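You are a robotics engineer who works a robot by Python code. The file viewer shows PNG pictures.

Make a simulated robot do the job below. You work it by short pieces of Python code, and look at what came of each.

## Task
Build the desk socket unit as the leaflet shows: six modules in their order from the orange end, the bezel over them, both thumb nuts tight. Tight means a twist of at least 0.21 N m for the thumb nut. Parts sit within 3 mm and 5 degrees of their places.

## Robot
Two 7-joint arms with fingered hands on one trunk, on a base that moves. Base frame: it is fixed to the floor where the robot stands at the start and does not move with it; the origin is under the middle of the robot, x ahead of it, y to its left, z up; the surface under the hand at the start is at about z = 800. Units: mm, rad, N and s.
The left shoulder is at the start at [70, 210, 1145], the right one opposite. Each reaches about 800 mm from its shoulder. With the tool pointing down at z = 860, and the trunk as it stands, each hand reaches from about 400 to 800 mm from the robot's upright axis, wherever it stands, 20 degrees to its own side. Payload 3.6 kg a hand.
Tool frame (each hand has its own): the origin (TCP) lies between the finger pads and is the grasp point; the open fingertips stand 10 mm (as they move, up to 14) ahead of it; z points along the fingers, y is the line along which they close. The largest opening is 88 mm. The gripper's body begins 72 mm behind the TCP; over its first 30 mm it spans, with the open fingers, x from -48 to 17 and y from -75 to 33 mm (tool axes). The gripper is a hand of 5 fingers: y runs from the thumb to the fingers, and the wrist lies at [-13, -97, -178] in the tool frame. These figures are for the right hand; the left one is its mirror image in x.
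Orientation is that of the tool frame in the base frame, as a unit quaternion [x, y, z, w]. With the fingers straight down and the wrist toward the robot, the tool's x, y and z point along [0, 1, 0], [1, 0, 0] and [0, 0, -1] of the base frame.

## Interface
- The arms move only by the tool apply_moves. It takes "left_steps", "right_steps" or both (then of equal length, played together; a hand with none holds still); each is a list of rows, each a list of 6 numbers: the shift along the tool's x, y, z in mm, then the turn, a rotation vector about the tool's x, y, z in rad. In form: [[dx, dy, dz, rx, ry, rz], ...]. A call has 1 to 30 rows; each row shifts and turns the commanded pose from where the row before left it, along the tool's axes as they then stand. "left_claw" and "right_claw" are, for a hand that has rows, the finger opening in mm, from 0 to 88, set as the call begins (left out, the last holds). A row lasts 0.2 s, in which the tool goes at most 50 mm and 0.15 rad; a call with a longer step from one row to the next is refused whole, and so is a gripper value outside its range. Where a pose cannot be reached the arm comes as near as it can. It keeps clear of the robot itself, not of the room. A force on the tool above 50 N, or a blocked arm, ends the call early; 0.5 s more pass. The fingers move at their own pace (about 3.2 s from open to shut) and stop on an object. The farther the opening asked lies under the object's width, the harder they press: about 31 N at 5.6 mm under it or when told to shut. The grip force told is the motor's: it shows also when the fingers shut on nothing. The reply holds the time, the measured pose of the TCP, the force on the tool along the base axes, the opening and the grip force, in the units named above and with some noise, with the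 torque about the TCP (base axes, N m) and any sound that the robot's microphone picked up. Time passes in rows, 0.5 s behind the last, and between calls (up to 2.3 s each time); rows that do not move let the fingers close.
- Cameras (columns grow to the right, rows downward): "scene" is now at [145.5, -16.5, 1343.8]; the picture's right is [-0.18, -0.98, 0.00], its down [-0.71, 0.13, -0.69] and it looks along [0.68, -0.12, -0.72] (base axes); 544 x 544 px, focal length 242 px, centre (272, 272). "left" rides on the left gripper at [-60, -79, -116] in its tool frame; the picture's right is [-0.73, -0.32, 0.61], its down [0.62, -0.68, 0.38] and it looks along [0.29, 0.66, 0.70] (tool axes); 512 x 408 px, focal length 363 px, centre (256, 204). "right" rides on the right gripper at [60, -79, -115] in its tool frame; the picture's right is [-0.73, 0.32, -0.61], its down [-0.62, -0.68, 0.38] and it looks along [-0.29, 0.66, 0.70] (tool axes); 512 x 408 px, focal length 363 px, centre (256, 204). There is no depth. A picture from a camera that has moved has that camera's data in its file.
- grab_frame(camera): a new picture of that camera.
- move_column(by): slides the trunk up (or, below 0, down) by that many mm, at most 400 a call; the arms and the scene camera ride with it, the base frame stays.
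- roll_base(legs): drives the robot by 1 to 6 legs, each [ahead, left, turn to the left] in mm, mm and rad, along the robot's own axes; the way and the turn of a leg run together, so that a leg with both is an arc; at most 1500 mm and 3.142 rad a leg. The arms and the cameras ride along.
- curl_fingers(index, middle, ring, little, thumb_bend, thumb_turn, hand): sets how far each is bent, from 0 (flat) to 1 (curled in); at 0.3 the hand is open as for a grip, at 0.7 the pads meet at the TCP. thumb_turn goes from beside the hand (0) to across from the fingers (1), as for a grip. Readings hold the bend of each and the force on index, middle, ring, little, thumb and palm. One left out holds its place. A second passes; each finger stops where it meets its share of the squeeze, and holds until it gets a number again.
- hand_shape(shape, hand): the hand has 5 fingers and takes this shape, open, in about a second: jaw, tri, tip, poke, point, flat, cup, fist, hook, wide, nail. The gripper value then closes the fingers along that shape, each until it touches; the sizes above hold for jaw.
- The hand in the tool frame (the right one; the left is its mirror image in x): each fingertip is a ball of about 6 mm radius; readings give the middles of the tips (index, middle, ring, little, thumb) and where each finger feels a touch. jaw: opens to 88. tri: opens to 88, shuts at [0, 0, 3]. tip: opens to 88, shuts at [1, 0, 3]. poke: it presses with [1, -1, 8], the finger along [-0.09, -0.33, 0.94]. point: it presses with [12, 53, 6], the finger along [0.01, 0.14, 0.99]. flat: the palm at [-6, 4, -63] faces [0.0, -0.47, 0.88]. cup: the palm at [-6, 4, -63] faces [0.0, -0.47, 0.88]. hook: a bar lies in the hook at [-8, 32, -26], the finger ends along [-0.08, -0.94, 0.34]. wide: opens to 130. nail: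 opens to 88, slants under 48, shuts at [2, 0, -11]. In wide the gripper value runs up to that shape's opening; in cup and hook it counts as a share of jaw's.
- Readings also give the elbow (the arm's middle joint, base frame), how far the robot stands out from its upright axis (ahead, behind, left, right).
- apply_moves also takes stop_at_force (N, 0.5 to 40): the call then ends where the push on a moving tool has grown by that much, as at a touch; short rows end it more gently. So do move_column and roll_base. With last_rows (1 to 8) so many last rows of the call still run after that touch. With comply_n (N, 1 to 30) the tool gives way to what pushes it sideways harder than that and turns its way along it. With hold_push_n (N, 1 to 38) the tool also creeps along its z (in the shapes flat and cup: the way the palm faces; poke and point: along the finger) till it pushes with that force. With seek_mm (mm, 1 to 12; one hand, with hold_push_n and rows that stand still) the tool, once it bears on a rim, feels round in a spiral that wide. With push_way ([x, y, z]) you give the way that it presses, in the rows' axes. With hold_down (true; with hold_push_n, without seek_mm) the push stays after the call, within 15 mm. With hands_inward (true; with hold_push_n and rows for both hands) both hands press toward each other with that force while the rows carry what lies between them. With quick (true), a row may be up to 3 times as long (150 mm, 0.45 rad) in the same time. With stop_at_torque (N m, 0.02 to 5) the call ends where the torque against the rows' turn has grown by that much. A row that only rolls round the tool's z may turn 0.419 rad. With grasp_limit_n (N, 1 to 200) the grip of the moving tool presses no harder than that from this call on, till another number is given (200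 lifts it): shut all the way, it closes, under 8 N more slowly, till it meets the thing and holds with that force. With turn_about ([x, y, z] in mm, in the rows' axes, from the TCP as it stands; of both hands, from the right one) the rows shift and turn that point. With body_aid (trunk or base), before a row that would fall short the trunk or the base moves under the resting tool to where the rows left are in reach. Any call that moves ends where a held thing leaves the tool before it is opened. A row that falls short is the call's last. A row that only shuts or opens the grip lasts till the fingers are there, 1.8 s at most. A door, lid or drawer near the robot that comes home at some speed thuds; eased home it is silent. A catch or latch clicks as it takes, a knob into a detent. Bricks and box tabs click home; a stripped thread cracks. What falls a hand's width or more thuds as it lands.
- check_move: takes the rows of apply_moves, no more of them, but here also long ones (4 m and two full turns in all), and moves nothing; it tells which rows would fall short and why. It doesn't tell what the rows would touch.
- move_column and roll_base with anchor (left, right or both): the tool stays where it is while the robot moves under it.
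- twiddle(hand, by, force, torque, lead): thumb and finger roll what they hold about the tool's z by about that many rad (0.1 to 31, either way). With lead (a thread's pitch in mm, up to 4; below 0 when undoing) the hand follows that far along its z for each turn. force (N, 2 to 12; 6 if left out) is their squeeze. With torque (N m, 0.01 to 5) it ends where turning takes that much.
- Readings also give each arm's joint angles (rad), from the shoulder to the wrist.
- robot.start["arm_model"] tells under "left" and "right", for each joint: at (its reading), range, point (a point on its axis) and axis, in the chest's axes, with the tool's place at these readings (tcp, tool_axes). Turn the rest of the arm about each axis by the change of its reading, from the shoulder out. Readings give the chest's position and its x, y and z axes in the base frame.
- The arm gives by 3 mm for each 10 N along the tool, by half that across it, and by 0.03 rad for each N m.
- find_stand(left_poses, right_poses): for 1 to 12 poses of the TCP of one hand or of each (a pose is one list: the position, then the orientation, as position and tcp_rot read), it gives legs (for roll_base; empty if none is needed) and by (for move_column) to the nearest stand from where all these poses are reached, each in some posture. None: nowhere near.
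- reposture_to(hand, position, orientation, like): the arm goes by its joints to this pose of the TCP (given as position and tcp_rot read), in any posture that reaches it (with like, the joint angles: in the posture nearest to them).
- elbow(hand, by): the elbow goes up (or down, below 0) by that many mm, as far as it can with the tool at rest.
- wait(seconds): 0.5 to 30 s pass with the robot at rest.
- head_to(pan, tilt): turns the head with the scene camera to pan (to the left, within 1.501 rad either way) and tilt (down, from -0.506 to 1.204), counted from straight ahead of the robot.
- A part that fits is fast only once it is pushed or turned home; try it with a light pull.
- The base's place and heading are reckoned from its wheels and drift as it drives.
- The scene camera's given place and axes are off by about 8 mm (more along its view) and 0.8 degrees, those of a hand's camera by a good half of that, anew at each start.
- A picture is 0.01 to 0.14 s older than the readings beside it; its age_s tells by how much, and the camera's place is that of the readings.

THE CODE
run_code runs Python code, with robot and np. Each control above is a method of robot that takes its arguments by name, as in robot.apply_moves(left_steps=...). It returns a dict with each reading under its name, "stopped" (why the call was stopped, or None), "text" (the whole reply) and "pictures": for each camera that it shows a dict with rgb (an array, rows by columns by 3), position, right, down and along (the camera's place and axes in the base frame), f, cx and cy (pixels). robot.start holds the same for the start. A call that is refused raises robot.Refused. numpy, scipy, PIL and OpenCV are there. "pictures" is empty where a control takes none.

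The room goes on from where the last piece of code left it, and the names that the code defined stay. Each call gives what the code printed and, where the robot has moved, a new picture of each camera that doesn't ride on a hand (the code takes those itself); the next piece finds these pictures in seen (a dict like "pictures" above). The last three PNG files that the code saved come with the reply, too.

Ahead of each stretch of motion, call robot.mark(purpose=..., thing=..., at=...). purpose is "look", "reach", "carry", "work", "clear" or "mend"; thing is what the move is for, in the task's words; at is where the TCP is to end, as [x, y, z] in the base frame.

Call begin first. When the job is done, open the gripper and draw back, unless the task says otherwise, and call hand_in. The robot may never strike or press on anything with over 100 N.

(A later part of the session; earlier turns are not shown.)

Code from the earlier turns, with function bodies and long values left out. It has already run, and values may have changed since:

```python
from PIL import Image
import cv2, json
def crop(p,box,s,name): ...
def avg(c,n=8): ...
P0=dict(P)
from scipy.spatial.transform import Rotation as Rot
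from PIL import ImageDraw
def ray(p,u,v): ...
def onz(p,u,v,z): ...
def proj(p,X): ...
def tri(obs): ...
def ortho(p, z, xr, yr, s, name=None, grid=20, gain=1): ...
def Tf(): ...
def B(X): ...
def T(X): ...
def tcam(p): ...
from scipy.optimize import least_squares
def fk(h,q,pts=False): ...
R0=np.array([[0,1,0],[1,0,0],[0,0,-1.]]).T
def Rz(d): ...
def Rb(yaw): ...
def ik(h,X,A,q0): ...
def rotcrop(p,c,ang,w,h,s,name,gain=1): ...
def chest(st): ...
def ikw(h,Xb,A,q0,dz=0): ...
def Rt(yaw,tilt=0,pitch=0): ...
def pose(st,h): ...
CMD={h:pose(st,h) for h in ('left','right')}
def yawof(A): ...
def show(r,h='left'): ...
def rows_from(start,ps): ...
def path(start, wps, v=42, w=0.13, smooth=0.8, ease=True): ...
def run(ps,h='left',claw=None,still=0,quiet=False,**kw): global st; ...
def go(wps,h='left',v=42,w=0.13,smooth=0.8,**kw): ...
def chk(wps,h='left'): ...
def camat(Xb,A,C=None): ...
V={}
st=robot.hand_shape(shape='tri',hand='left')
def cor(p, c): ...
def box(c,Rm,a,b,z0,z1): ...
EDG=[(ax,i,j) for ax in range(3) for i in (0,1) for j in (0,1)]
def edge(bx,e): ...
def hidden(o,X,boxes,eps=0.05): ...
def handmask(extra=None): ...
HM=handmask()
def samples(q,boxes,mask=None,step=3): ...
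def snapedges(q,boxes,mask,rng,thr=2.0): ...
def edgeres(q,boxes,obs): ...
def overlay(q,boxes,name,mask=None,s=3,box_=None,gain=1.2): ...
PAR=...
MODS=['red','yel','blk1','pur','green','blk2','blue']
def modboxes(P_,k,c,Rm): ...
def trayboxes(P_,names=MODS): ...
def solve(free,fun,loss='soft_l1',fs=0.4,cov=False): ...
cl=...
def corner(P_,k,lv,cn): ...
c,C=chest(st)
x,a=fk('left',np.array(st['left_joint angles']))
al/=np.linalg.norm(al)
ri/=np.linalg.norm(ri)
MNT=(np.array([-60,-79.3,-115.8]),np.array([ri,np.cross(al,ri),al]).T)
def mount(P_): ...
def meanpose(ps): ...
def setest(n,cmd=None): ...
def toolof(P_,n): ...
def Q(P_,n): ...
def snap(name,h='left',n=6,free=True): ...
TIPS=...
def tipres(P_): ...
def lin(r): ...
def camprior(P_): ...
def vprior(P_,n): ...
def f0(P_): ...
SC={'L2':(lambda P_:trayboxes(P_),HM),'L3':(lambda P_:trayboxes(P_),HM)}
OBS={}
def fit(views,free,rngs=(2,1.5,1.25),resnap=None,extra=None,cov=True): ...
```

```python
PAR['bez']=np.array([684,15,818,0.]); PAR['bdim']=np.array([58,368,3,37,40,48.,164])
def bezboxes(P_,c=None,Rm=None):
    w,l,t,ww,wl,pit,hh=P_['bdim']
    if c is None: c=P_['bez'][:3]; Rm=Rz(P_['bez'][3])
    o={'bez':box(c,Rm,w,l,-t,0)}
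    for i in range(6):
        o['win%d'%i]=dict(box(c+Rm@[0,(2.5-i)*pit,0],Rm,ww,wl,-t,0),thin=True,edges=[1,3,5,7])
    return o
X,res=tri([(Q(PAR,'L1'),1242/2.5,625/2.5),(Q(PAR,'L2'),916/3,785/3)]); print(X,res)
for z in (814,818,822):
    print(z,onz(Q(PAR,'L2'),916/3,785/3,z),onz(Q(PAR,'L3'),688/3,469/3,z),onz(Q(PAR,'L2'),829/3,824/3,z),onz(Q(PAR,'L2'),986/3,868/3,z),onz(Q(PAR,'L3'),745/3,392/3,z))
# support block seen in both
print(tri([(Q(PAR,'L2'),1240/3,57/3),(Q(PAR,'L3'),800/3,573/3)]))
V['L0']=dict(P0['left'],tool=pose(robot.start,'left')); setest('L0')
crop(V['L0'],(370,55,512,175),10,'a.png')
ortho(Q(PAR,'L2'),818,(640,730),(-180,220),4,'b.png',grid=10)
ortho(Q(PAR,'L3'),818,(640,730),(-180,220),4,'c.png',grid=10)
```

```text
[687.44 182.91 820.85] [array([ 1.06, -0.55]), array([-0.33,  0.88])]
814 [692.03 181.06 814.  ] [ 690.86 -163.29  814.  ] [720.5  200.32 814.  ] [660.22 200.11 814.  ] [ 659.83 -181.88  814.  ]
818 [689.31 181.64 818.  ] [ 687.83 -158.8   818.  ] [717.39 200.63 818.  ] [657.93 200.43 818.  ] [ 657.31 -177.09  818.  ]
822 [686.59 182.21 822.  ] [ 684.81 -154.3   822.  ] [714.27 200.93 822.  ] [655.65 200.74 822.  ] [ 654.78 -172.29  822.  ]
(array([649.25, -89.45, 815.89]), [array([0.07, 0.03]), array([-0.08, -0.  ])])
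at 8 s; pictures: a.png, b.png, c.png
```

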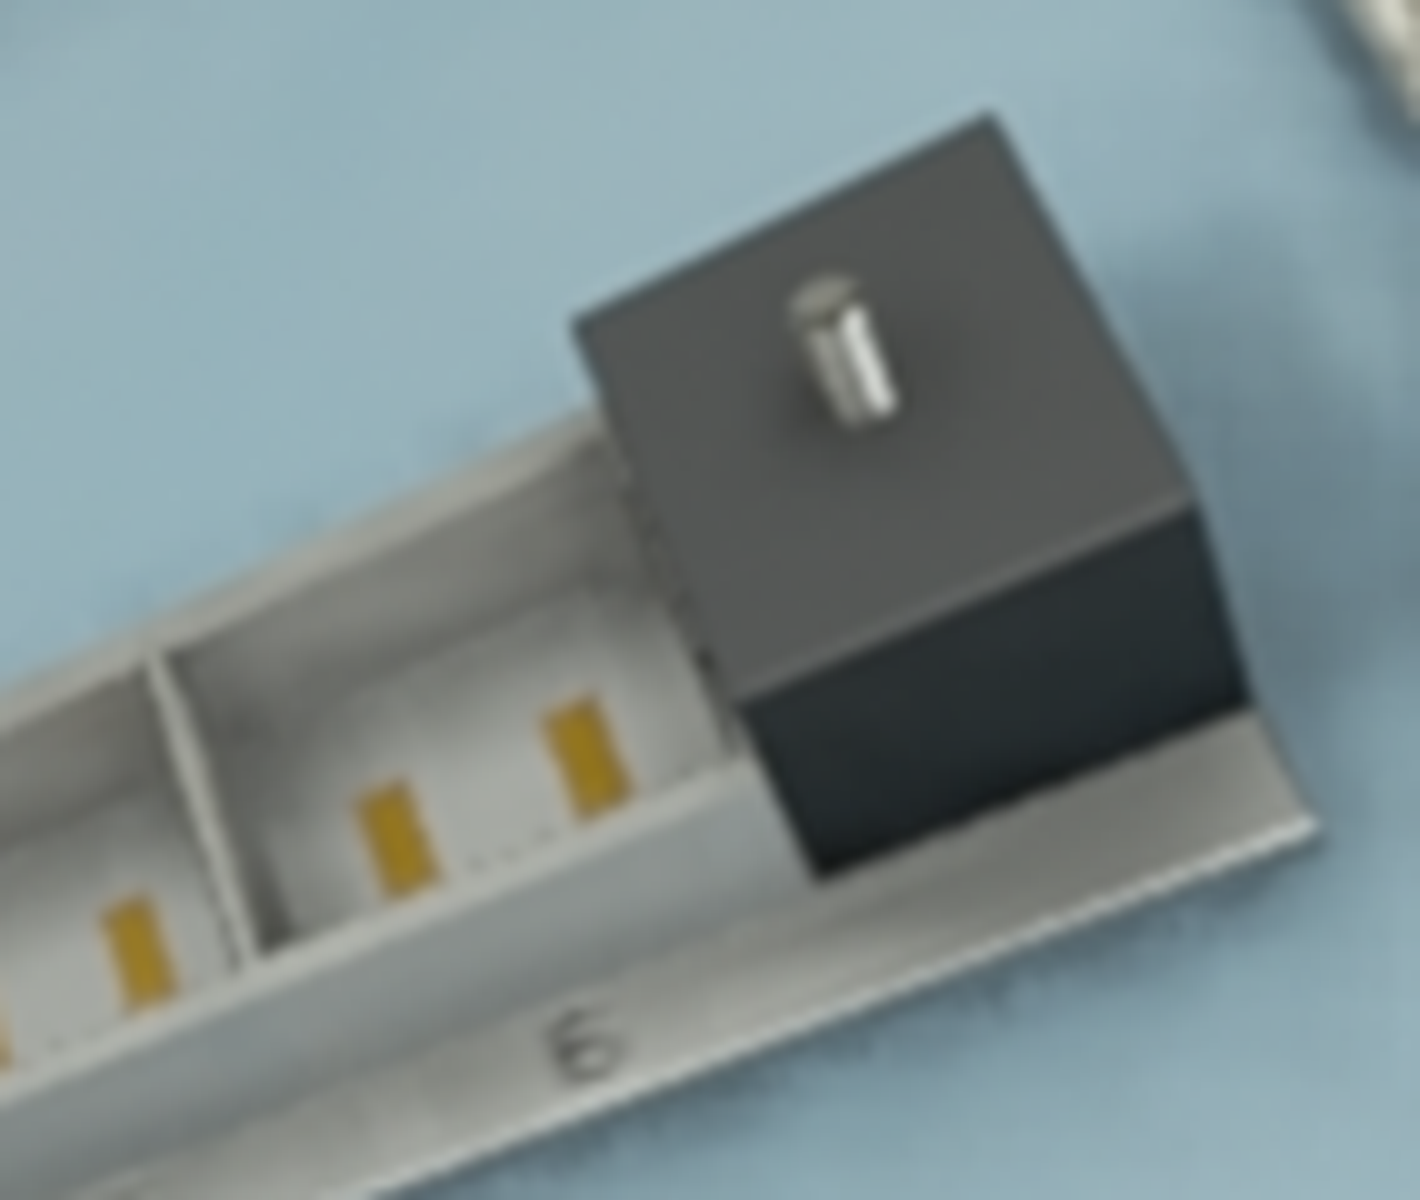

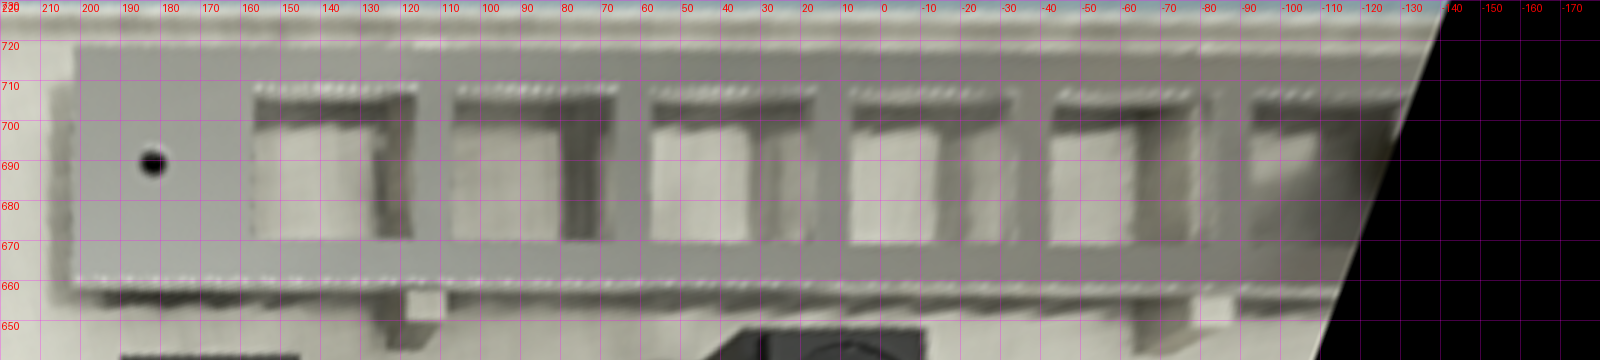

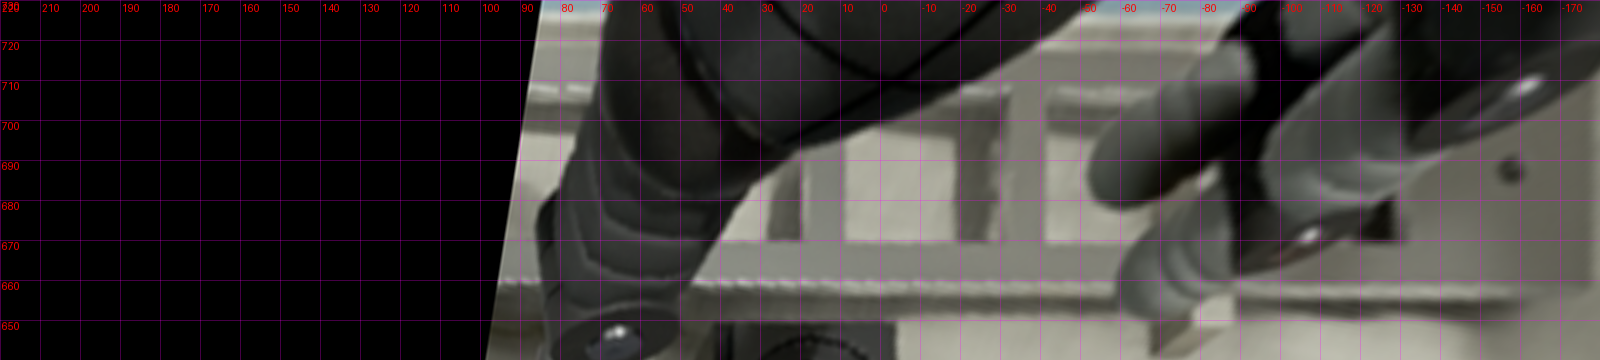

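```python
go([((585,-105,885),Rb(-96)),((586,-126.7,866),Rb(-98.3))],claw=54)
print(st['left_fingertips'],st['left_joint angles'])
snap('L4'); HM2=handmask([[(720,600),(830,620),(820,700),(750,750),(680,720)],[(840,975),(960,990),(985,1080),(850,1050)]])
SC['L4']=(lambda P_:trayboxes(P_,['red','yel']),HM2)
overlay(Q(PAR,'L4'),SC['L4'][0](PAR),'a.png',HM2,3)
```

```text
t 10.9 stop None | pos [ 585.11 -126.08  867.8 ] ypr [-98.49   0.11  -0.03] cmd [ 586.  -126.7  866. ] | F [0.62 0.33 0.3 ] M [0.01 0.   0.05] gap 54.1 grip 0.0 [0.1, 0.0, 0.0, 0.1, 0.1, 0.0]
   > left joints allow a turn about the tool's z of: [0.698, -1.92]
[[-7.2, 31.9, 3.4], [7.0, 33.0, 3.2], [20.3, -6.0, -47.0], [31.0, -6.7, -51.4], [0.3, -33.3, 3.0]] [1.332, 0.007, -1.567, 1.29, 1.651, -0.929, -0.532]
at 11 s; pictures: scene, a.png
```

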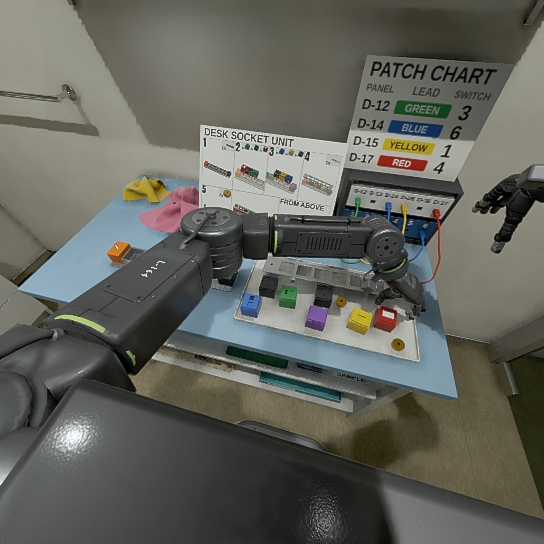

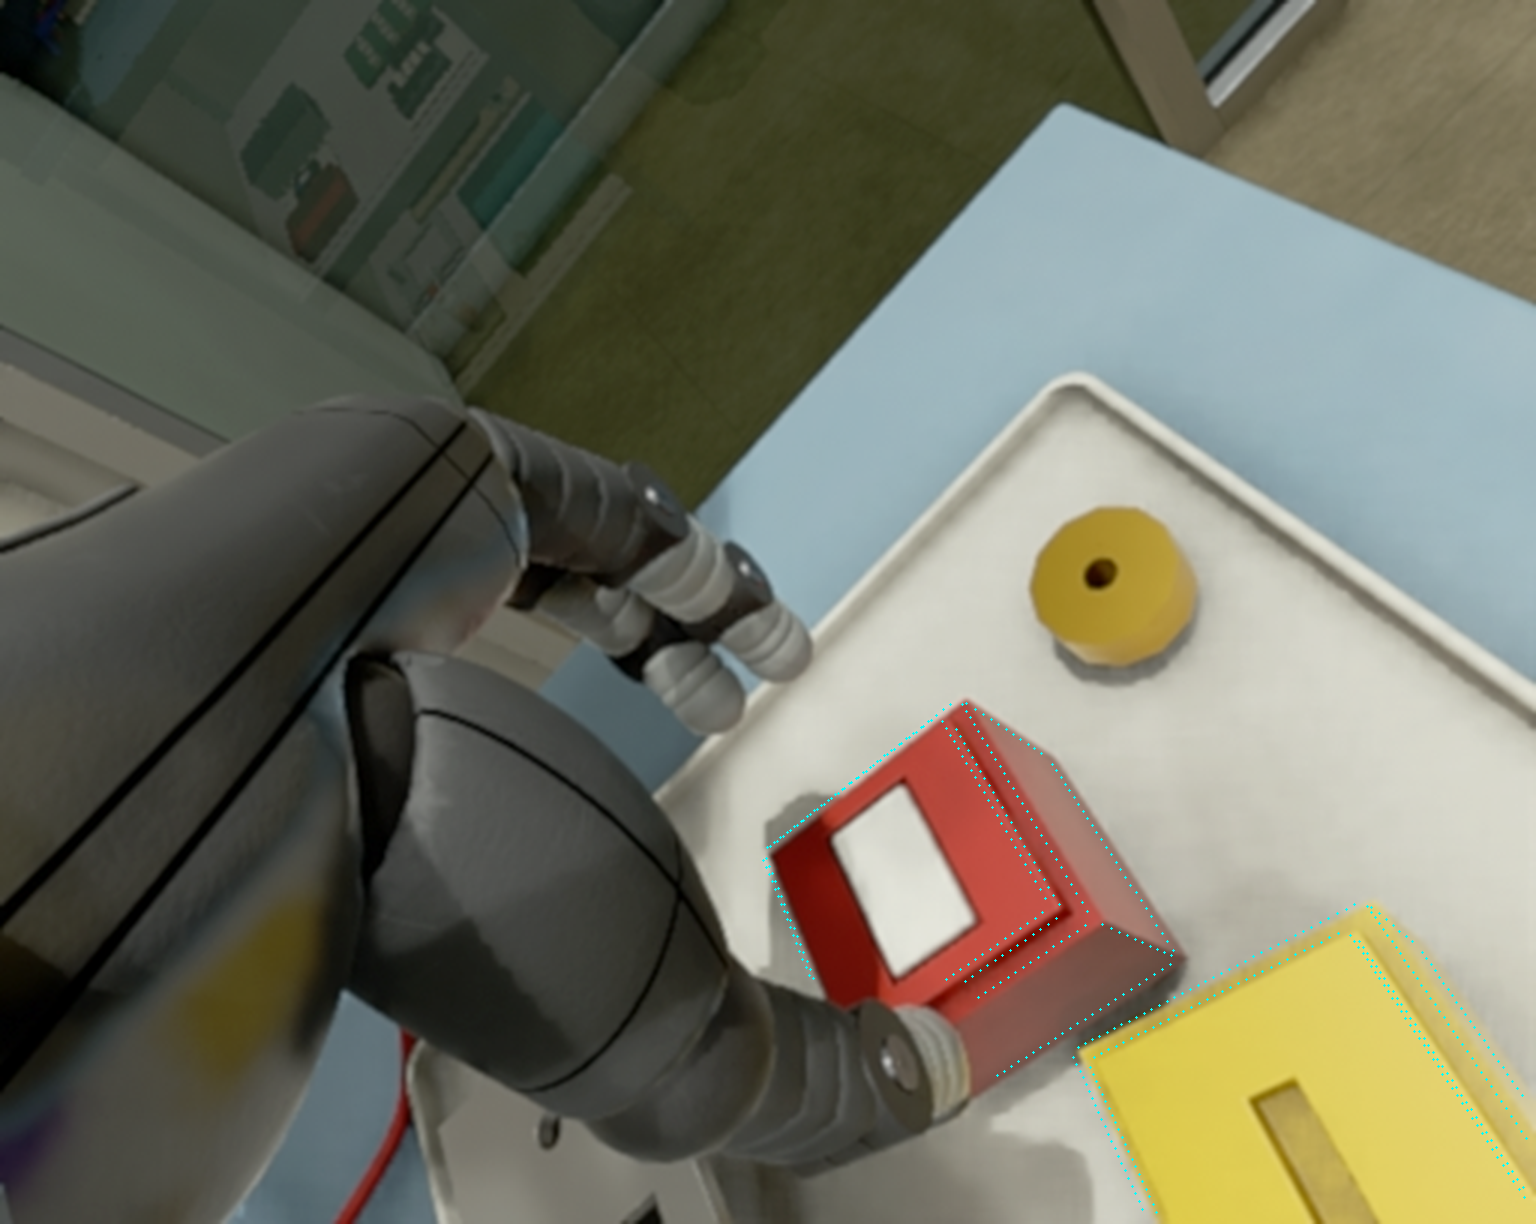

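```python
fit(['L4'],['dL4'],rngs=(3,2.5,2,1.5),cov=False)
fit(['L2','L3','L4'],['cam','dims','ztray','dL2','dL3','dL4']+MODS,rngs=(1.5,1.25))
def inbox(X,k): return (np.array(X)-[*PAR[k][:2],PAR['ztray'][0]])@Rz(PAR[k][2])
G=np.array([*PAR['red'][:2],PAR['ztray'][0]+31.5]); yw=PAR['red'][2]-180
th=G+Rz(yw)@R0@[0.3,-33.3,3]; print(G,yw,th,inbox(th,'yel'))
print(tri([(Q(PAR,'L3'),1069/3,225/3),(Q(PAR,'L4'),1101/3,573/3)]),tri([(Q(PAR,'L2'),1305/3,203/3),(Q(PAR,'L3'),934/3,712/3)]),tri([(Q(PAR,'L3'),688/3,469/3),(Q(PAR,'L4'),549/3,1133/3)]))
overlay(Q(PAR,'L4'),SC['L4'][0](PAR),'a.png',HM2,5,(240,160,512,408))
```

```text
cam [-3.69 -3.75  0.14 -2.69  1.91  5.63] +- [0.44 0.53 1.48 2.15 1.57 2.13]
dims [41.89 44.79 34.29 35.73 38.74  4.45] +- [0.16 0.17 0.18 0.15 0.16 0.08]
ztray [804.23] +- [1.81]
dL2 [ 0.06  0.07 -0.26 -0.27  0.18 -0.25] +- [0.41 0.41 0.36 1.16 1.24 1.08]
dL3 [-0.2   0.    0.07  0.44 -0.12 -0.07] +- [0.3  0.32 0.31 1.17 1.18 0.99]
dL4 [ 0.14 -0.08  0.19  0.08 -0.26  0.15] +- [0.42 0.41 0.36 1.27 1.2  1.2 ]
red [ 585.28 -125.46   81.86] +- [0.83 1.39 0.19]
yel [564.49 -64.53 -13.15] +- [0.84 1.15 0.19]
blk1 [614.31  27.29  90.13] +- [1.12 0.99 0.21]
pur [546.54  36.93  -4.56] +- [0.95 0.83 0.21]
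green [590.22 114.59  93.89] +- [1.22 0.73 0.2 ]
blk2 [608.24 171.43  90.31] +- [1.39 0.68 0.29]
blue [543.34 199.94  90.17] +- [1.27 0.57 0.25]
n 2791 median 0.09376939461232 rms 0.33555895136621317
[ 585.28 -125.46  835.73] -98.14450738567237 [590.29 -92.54 832.73] [ 31.5  -21.41  28.5 ]
(array([ 530.13, -155.78,  817.43]), [array([-0.03,  0.05]), array([ 0.03, -0.09])]) (array([614.21, -21.41, 816.3 ]), [array([0.14, 0.03]), array([-0.16,  0.02])]) (array([ 681.41, -149.87,  824.91]), [array([0.04, 0.01]), array([-0.08,  0.02])])
at 11 s; pictures: a.png
```

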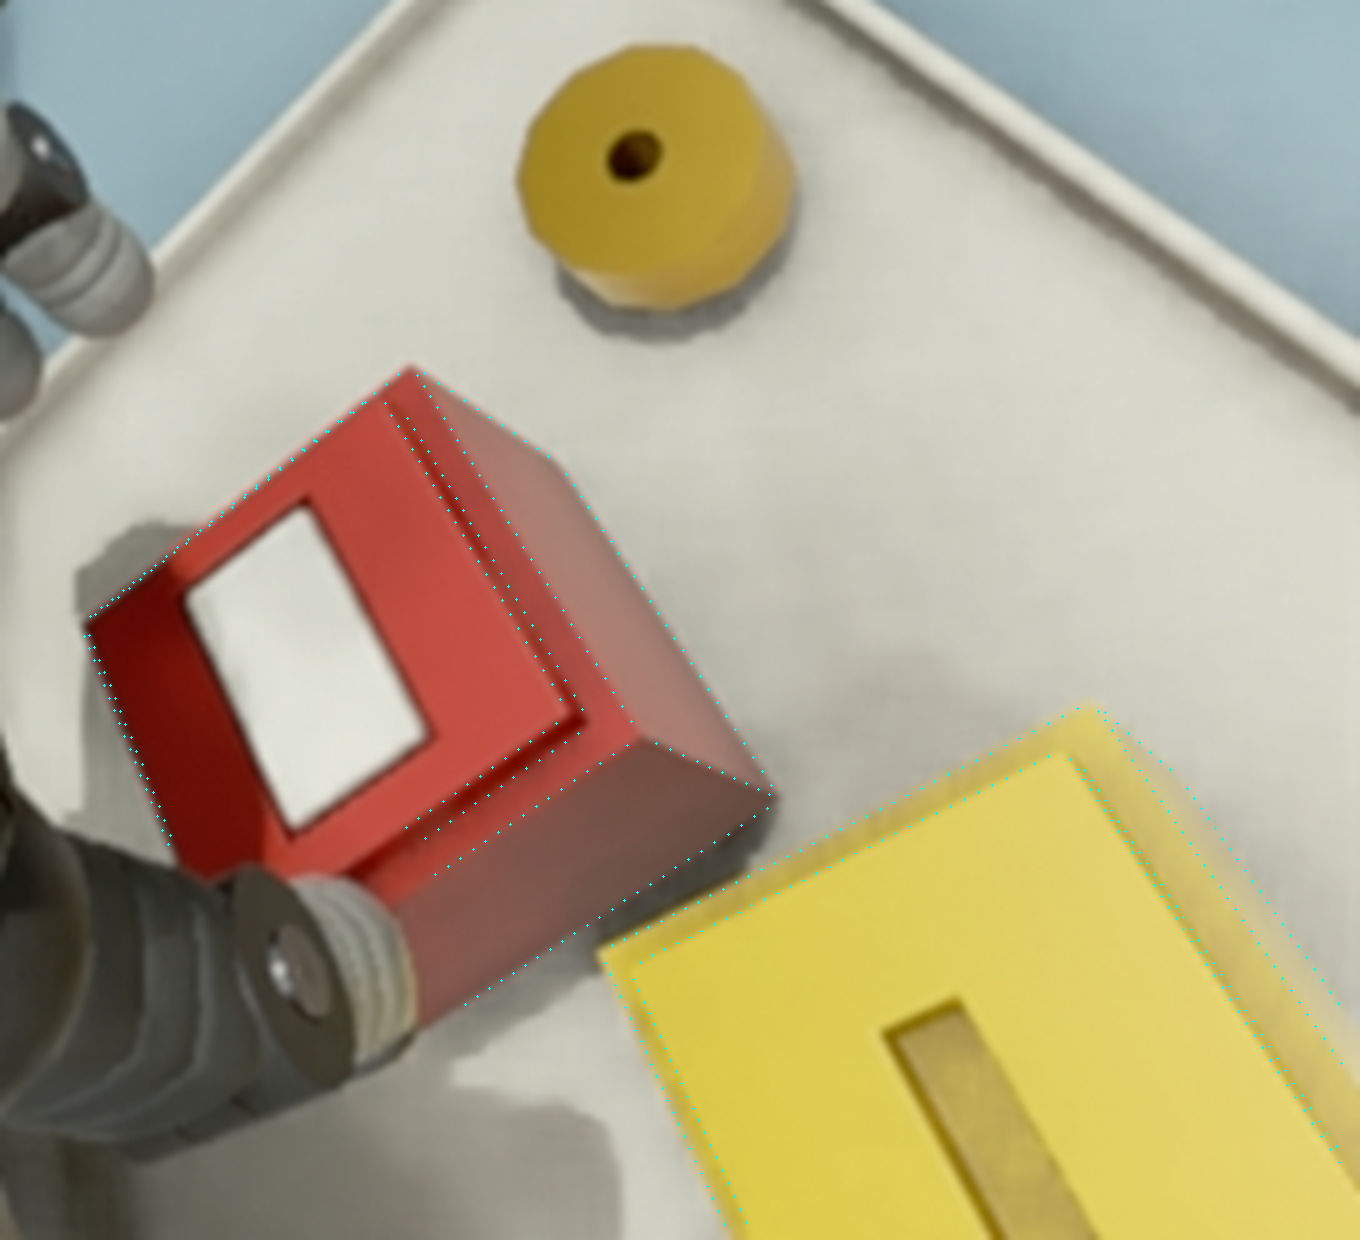

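```python
G=np.array([*PAR['red'][:2],835.3])+Rz(yw)@R0@[0.8,0,0]
r=go([(G+[0,0,16],Rb(yw)),(G,Rb(yw))],v=12)
r=run([],claw=33,still=1)
print(st['left_fingertips'])
snap('L5',free=False)
HM3=handmask([[(720,600),(835,630),(830,720),(760,775),(680,745)],[(740,940),(840,950),(950,960),(985,1080),(850,1050)]])
SC['L5']=(lambda P_:trayboxes(P_,['red','yel']),HM3)
overlay(Q(PAR,'L5'),SC['L5'][0](PAR),'a.png',HM3,3)
```

```text
t 12.1 stop None | pos [ 586.04 -125.43  836.7 ] ypr [-98.49   0.11  -0.03] cmd [ 586.07 -125.58  835.3 ] | F [ 0.03 -0.95  0.7 ] M [ 0.01 -0.02  0.04] gap 54.1 grip 0.1 [0.1, 0.1, 0.0, 0.0, 0.1, 0.1]
   > left joints allow a turn about the tool's z of: [0.698, -1.92]
t 13.6 stop None | pos [ 586.25 -125.14  837.  ] ypr [-98.49   0.11  -0.03] cmd [ 586.07 -125.58  835.3 ] | F [ 0.05  0.44 -0.5 ] M [0.01 0.01 0.01] gap 31.0 grip 8.4 [9.4, 9.4, 0.1, 0.1, 18.9, 0.1]
   > left_mean force: [0.16, 0.09, -0.05]
   > left_touch: [[-7.6, 20.8, 2.0], [6.1, 21.5, 3.7], -, -, [0.2, -20.5, 2.1]]
   > right_mean force: [0.05, 0.03, 0.14]
   > left joints allow a turn about the tool's z of: [0.698, -1.92]
[[-8.4, 23.5, 3.0], [6.6, 24.4, 3.5], [20.9, -6.2, -51.2], [30.7, -5.3, -56.3], [-0.8, -25.0, 2.1]]
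at 14 s; pictures: scene, a.png
```

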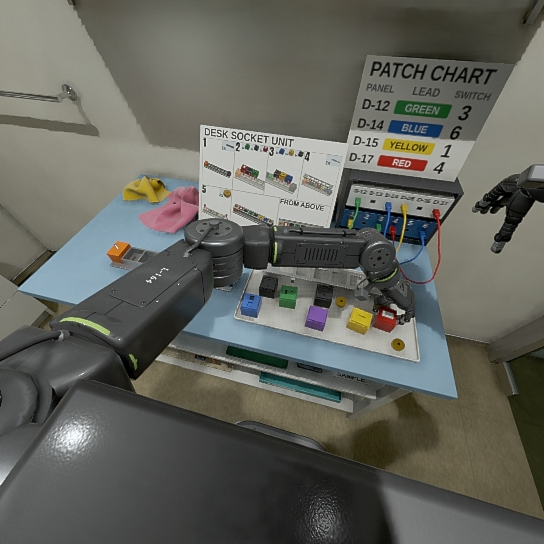

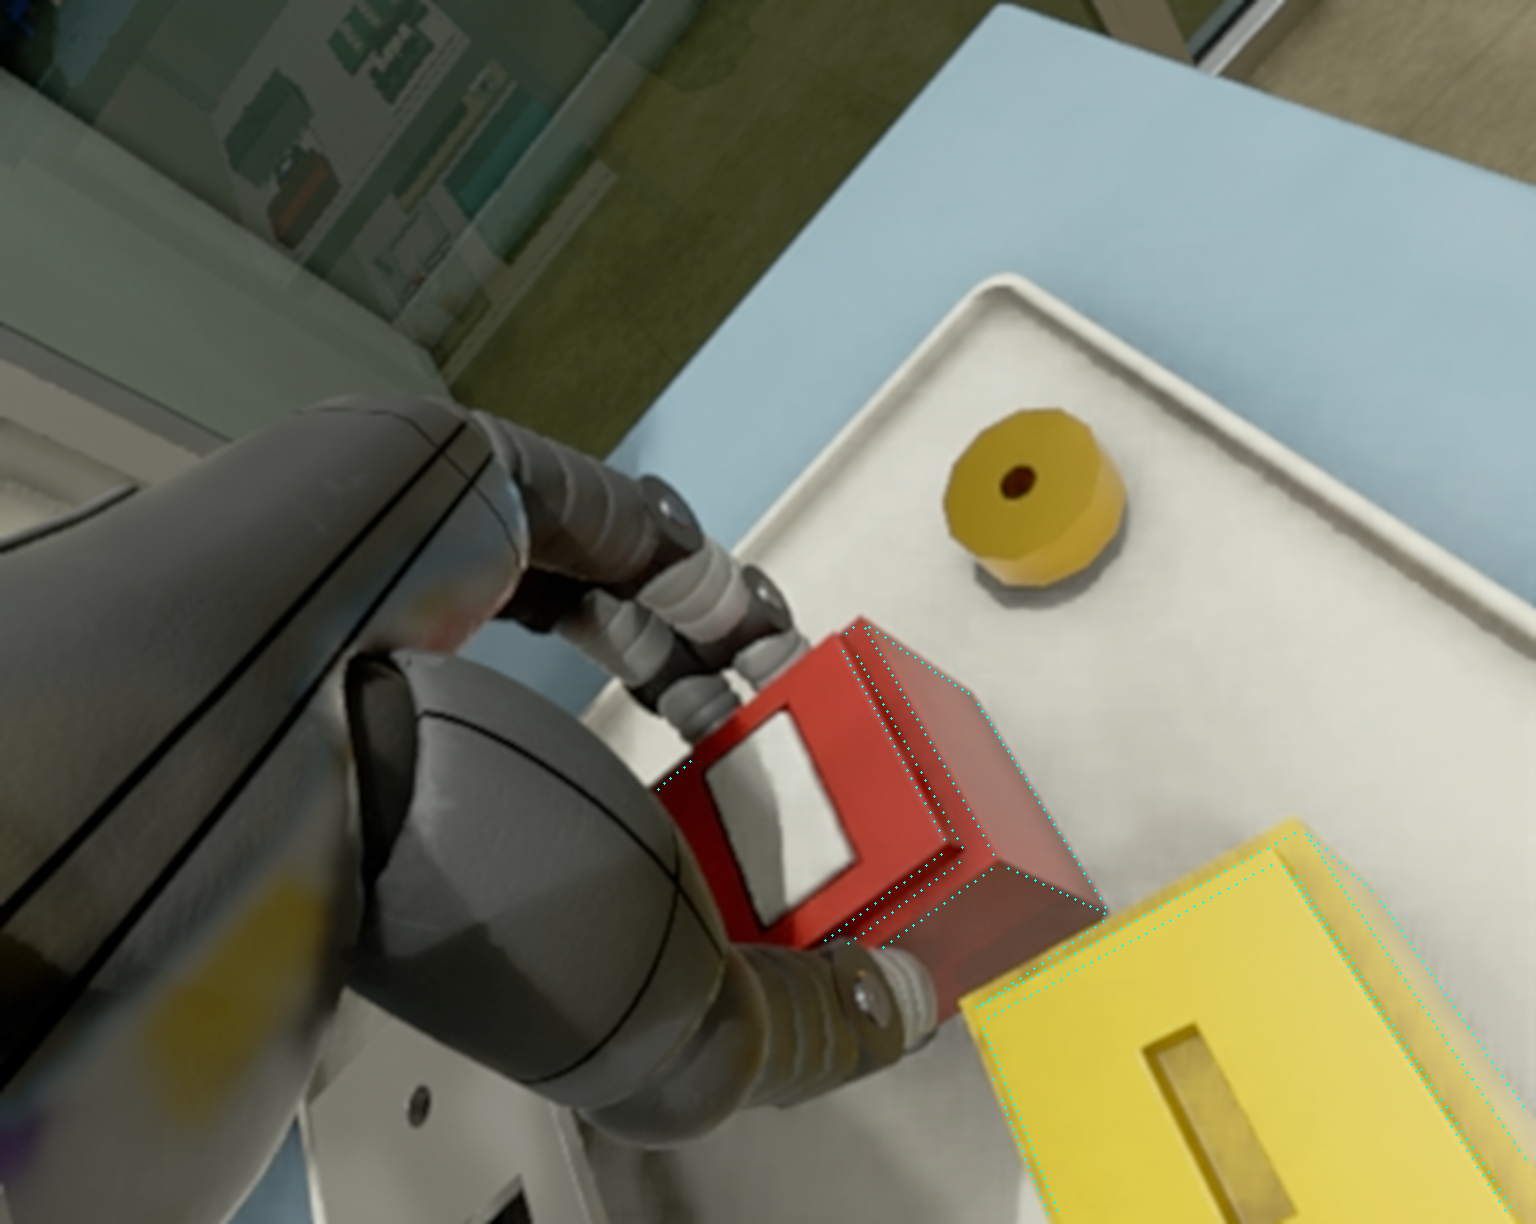

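```python
q=Q(PAR,'L1')
for z in (838,841): print(z,onz(q,1085/2.5,883/2.5,z),onz(q,970/2.5,945/2.5,z),onz(q,1062/2.5,997/2.5,z+19),onz(q,1079/2.5,854/2.5,z-34))
# rail model: centre of wall-top plane
PAR['rail']=np.array([626,458,824,0.])
PAR['rdim']=np.array([49.4,43.5,46.5,20,14,52,54,147.5,188,80.])
def railboxes(P_,key='rail'):
    pit,pw,pl,dep,bh,ow,bw,b0,b1,fw=P_['rdim']; c=P_[key][:3]; Rm=Rz(P_[key][3]); o={}
    for i in range(6): o['pk%d'%i]=dict(box(c+Rm@[0,(2.5-i)*pit,0],Rm,pw,pl,-dep,0),thin=True,edges=[1,3,5,7])
    for s,n in ((1,'F'),(-1,'N')): o['wall'+n]=dict(box(c+Rm@[s*(pw+ow)/4,0,0],Rm,(ow-pw)/2,2*b0,-dep,0),edges=[7] if s>0 else [5])
    for s,n in ((1,'L'),(-1,'R')): o['blk'+n]=box(c+Rm@[0,s*(b0+b1)/2,0],Rm,bw,b1-b0,-dep,bh)
    o['fl']=dict(box(c,Rm,fw,2*b1,-dep-3,-dep),edges=[1,3,7])
    return o
def slot(i): return PAR['rail'][:3]+Rz(PAR['rail'][3])@[0,(3.5-i)*PAR['rdim'][0],0]
PAR['rail0']=PAR['rail'].copy()
def f0(P_):
    q=Q(P_,'L0'); pit,pw,pl,dep,bh,ow,bw,b0,b1,fw=P_['rdim']; W=lambda v:P_['rail0'][:3]+Rz(P_['rail0'][3])@np.array(v); U=lambda u,v:np.array([370+u/10,55+v/10])
    pr=[((bw/2,-b1,bh),U(992,110)),((bw/2,-b0,bh),U(570,320)),((-bw/2,-b0,bh),U(738,703)),((-bw/2,-b1,bh),U(1197,497)),((-bw/2,-b1,-dep),U(1255,700)),((-bw/2,-b0,-dep),U(818,885)),((-fw/2,-b1,-dep),U(1320,822)),((pw/2,-2*pit,0),U(152,655)),((-pw/2,-2*pit,0),U(251,965)),((pw/2,pit,0),np.array([552,345])/2)]
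    return np.concatenate([proj(q,W(a))-b for a,b in pr]+[lin(np.array([pit-49.4,pl-46.5,ow-52,(b0-3*pit)/5]))*3])
solve(['rail0','rdim'],f0,cov=True)
HM0=handmask([[(700,950),(1040,1150),(1040,1224),(600,1224)]])
SC['L0']=(lambda P_:railboxes(P_,'rail0'),HM0)
fit(['L0'],['rail0','rdim'],extra=lambda P_:lin(np.array([P_['rdim'][0]-49.4]))*10)
overlay(Q(PAR,'L0'),SC['L0'][0](PAR),'a.png',HM0,5,(220,50,512,260))
```

```text
838 [644.17 270.27 838.  ] [645.86 311.93 838.  ] [619.65 290.65 857.  ] [658.85 271.95 804.  ]
841 [643.61 269.77 841.  ] [645.29 311.04 841.  ] [619.31 289.91 860.  ] [658.22 271.49 807.  ]
rail0 [624.19 457.27 824.58  -0.45] +- [3.26 1.45 4.23 0.54]
rdim [ 49.4   44.14  46.5   20.19  14.25  52.    52.12 148.91 188.49  82.22] +- [0.33 2.02 0.33 2.71 1.84 0.33 1.48 1.45 1.9  3.4 ]
n 84 median 0.00029501986038660277 rms 0.09878342295917755
rail0 [624.41 457.37 824.59  -0.58] +- [1.19 0.59 1.59 0.07]
rdim [   49.4     43.94    46.67    20.16    14.04    52.38    52.48   148.77   188.69 -2534.08] +- [0.1  0.42 0.62 0.39 0.28 0.42 0.35 0.61 0.77 0.  ]
n 796 median 0.11125961502638404 rms 0.29368033181460346
at 14 s; pictures: a.png
```

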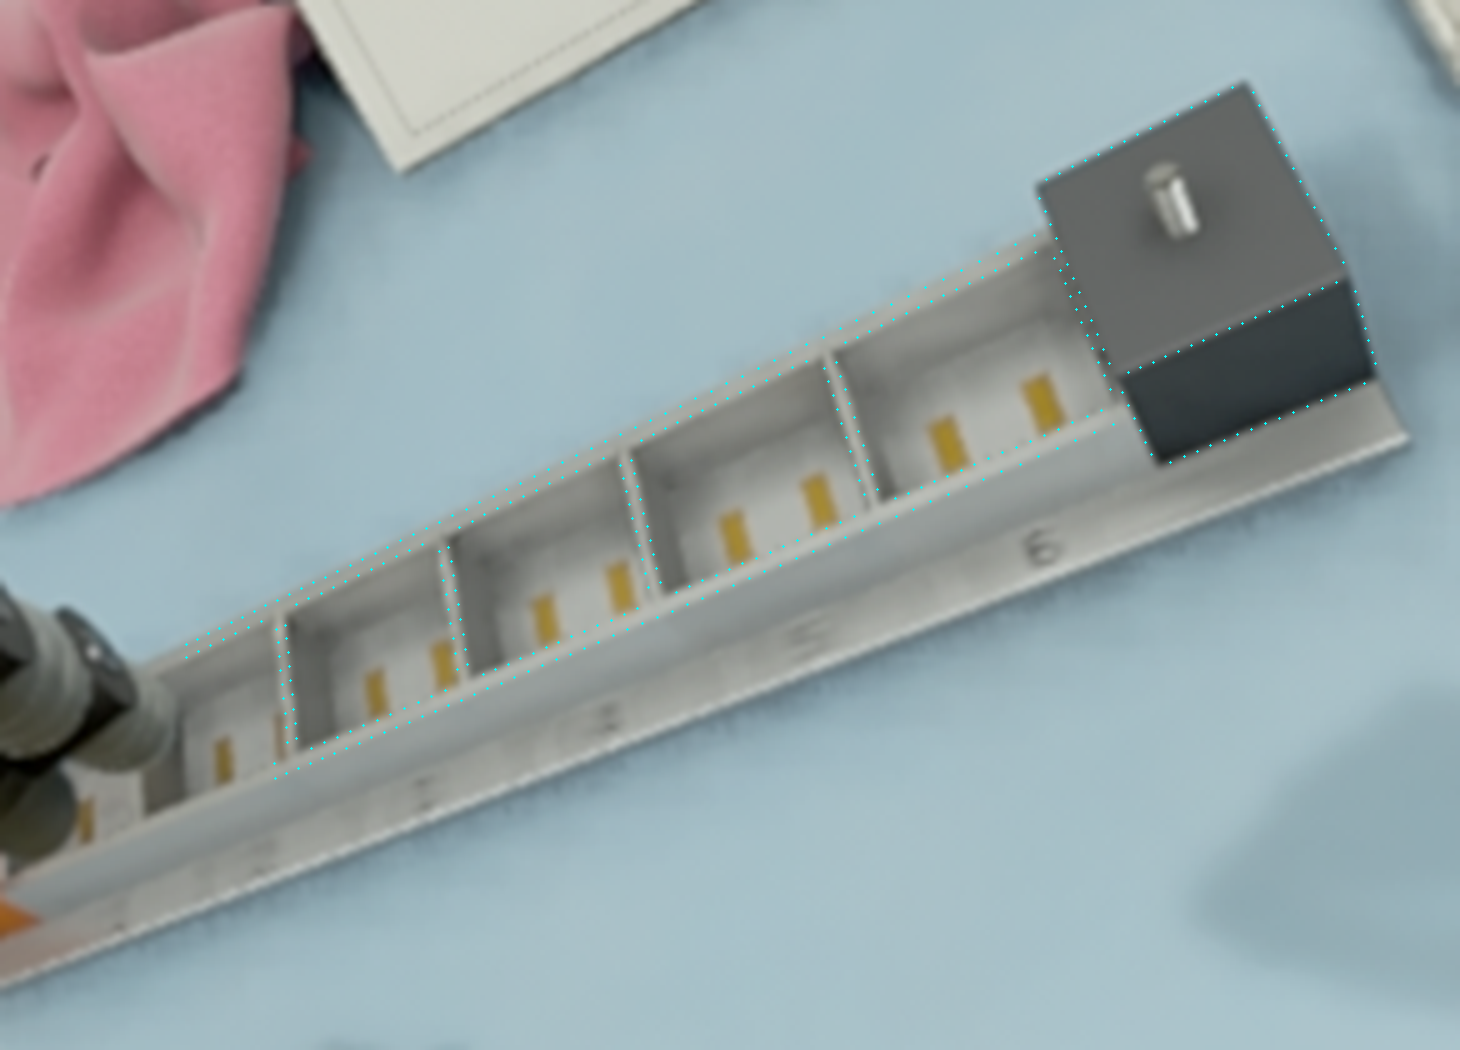

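```python
PAR['rdim'][9]=82; PAR['rail']=np.array([621.4,459.6,824.5,-0.7])
robot.mark(purpose="carry",thing="red module to pocket 1",at=list(B(slot(1)+[0,0,13])))
s1=slot(1)
r=go([(G+[0,0,50],Rb(yw)),((586,-70,908),Rb(-92)),((612,470,912),Rb(-10)),((s1[0],s1[1]-8,897),Rb(-0.7)),((s1[0],s1[1]+0.8,878),Rb(-0.7))])
print(st['left_fingertips'],st['left_joint angles'])
snap('L6')
PAR['held']=np.array([-0.8,0,32.7,0,0,0.])
RH=R0.T   # module axes in tool axes when upright
def heldpose(P_,key='held'):
    h=P_[key]; return h[:3],Rot.from_rotvec(np.radians(h[3:])).as_matrix()@RH
def heldboxes(P_,n,key='held'):
    X,A=toolof(P_,n); c,Rm=heldpose(P_,key); return modboxes(P_,'held',X+A@c,A@Rm)
SC['L6']=(lambda P_:dict(railboxes(P_),**heldboxes(P_,'L6')),HM3)
overlay(Q(PAR,'L6'),SC['L6'][0](PAR),'a.png',HM3,3)
```

```text
t 17.4 stop stopped in row 17 (left hand): the held thing left the tool; the commanded pose is now the measured one | pos [612.59 470.6  915.1 ] ypr [-11.08  -0.06   0.1 ] cmd [612.59 470.6  915.1 ] | F [ 0.69  0.15 -0.9 ] M [ 0.02 -0.03 -0.01] gap 31.9 grip 0.0 [0.1, 0.0, 0.1, 0.0, 0.0, 0.1]
   > left joints allow a turn about the tool's z of: [1.396, -1.047]
   > stopped in row 17 (left hand): the held thing left the tool; the commanded pose is now the measured one
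[[-8.3, 21.8, 4.2], [7.0, 22.7, 2.8], [21.1, -6.2, -46.7], [31.1, -6.9, -51.3], [-0.1, -22.6, 1.6]] [1.342, 1.569, -1.508, 1.92, 1.363, -0.78, 0.244]
at 17 s; pictures: scene, a.png
```

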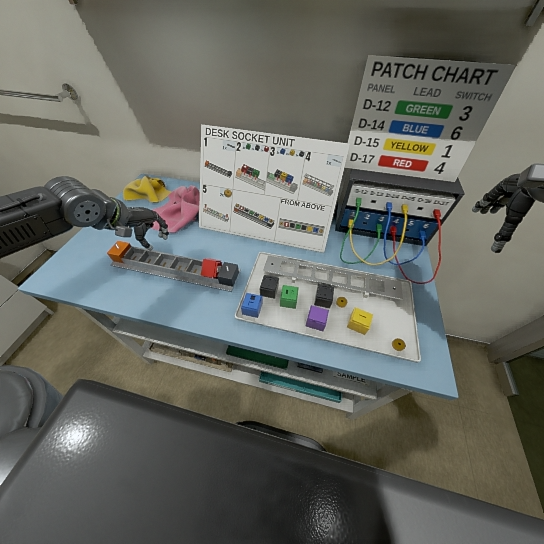

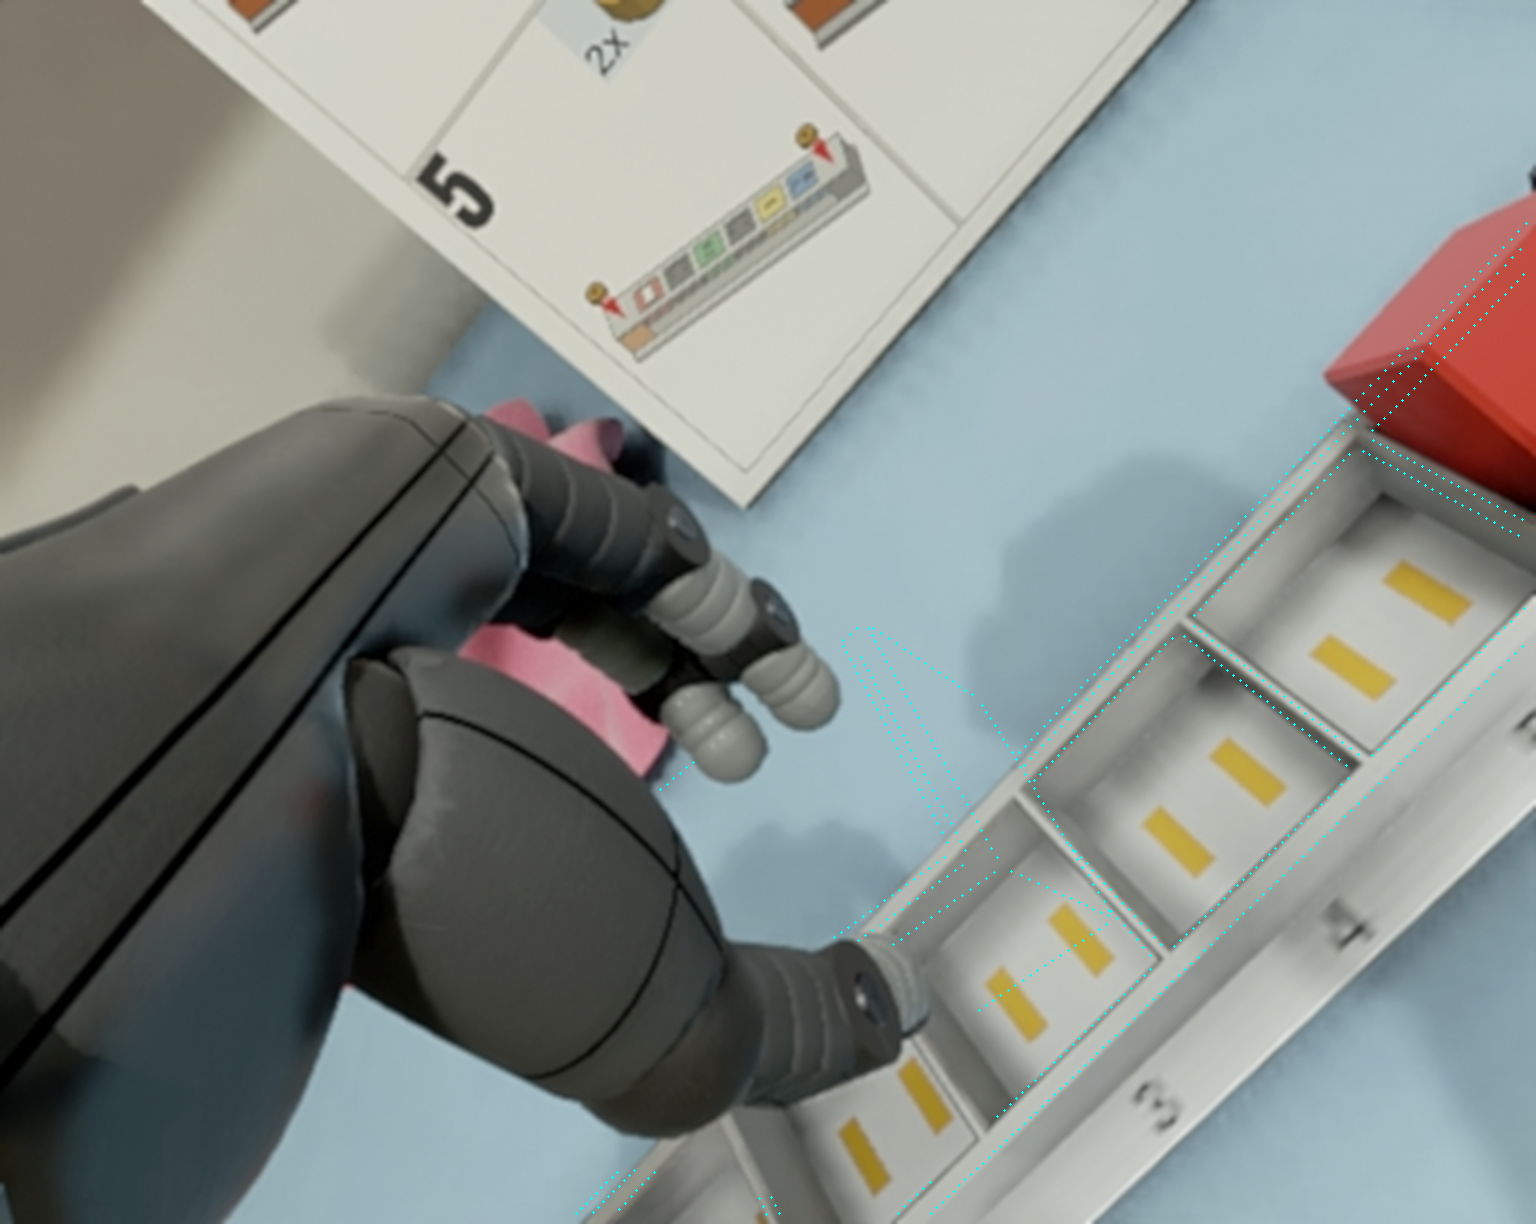

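```python
S2=avg('scene',10)
crop(S2,(180,245,260,305),16,'a.png')
crop(V['L6'],(420,40,512,190),8,'b.png')
print(r['text'])
# what the grip looked like on the tray
PAR['held5']=np.array([-0.8,0,32.7,0,0,0.])
SC['L5']=(lambda P_:dict(trayboxes(P_,['yel']),**heldboxes(P_,'L5','held5')),HM3)
fit(['L5'],['dL5','held5'],rngs=(5,3,2,1.5))
print(onz(Q(PAR,'L5'),1017/3,482/3,817.4))
```

```text
t: 17.4
left_position: [736.6, 232.7, 915.1]
left_tcp_rot: [0.871, 0.492, 0.001, 0.0]
left_wrist_force: [0.7, -0.1, -0.9]
left_wrist_torque: [0.01, -0.04, -0.01]
left_finger_gap: 31.9
left_grip_force: 0.0
left_shape: tri
left_bend: [0.55, 0.55, 0.95, 0.96, 0.56, 1.0]
left_finger forces: [0.1, 0.0, 0.1, 0.0, 0.0, 0.1]
left_fingertips: [[-8.3, 21.8, 4.2], [7.0, 22.7, 2.8], [21.1, -6.2, -46.7], [31.1, -6.9, -51.3], [-0.1, -22.6, 1.6]]
left_joint angles: [1.342, 1.569, -1.508, 1.92, 1.363, -0.78, 0.244]
left_elbow: [422.0, 460.6, 1141.9]
right_position: [535.0, -402.5, 1085.6]
right_tcp_rot: [0.822, 0.57, 0.0, -0.001]
right_wrist_force: [-0.5, -0.6, 0.4]
right_wrist_torque: [0.01, 0.01, -0.01]
right_finger_gap: 87.8
right_grip_force: 0.0
right_shape: jaw
right_bend: [0.3, 0.3, 0.3, 0.3, 0.3, 0.97]
right_finger forces: [0.0, 0.1, 0.1, 0.1, 0.1, 0.0]
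right_fingertips: [[4.9, 49.1, 2.3], [-9.0, 50.4, 2.5], [-23.5, 49.5, 0.4], [-35.9, 48.2, -16.4], [-0.1, -51.0, 0.9]]
right_joint angles: [1.836, 1.129, -1.484, 2.032, -1.833, 1.414, -2.225]
right_elbow: [186.0, -511.5, 1187.9]
left joints allow a turn about the tool's z of: [1.396, -1.047]
trunk travel left (down, up): [-680.0, 260.0]
robot x, y, heading: [148.0, 9.9, -0.361]
stands out: [573.0, 267.0, 578.0, 541.0]
chest position: [148.4, 11.1, 1143.0]
chest axes: [[0.9364, -0.351, -0.002], [0.351, 0.9364, -0.0007], [0.0021, -0.0001, 1.0]]
head pan, tilt: [0.25, 0.918]
stopped in row 17 (left hand): the held thing left the tool; the commanded pose is now the measured one
dL5 [ 0.52  0.19 -3.92 -0.52  1.69  0.49] +- [0.06 0.07 0.21 1.48 1.05 1.06]
held5 [-0.82  0.93 31.71 -0.25  0.45  0.01] +- [0.12 0.36 0.43 0.21 0.08 0.12]
n 818 median 0.17474320725976136 rms 0.46649132280339184
[ 530.66 -154.26  817.4 ]
at 17 s; pictures: a.png, b.png
```

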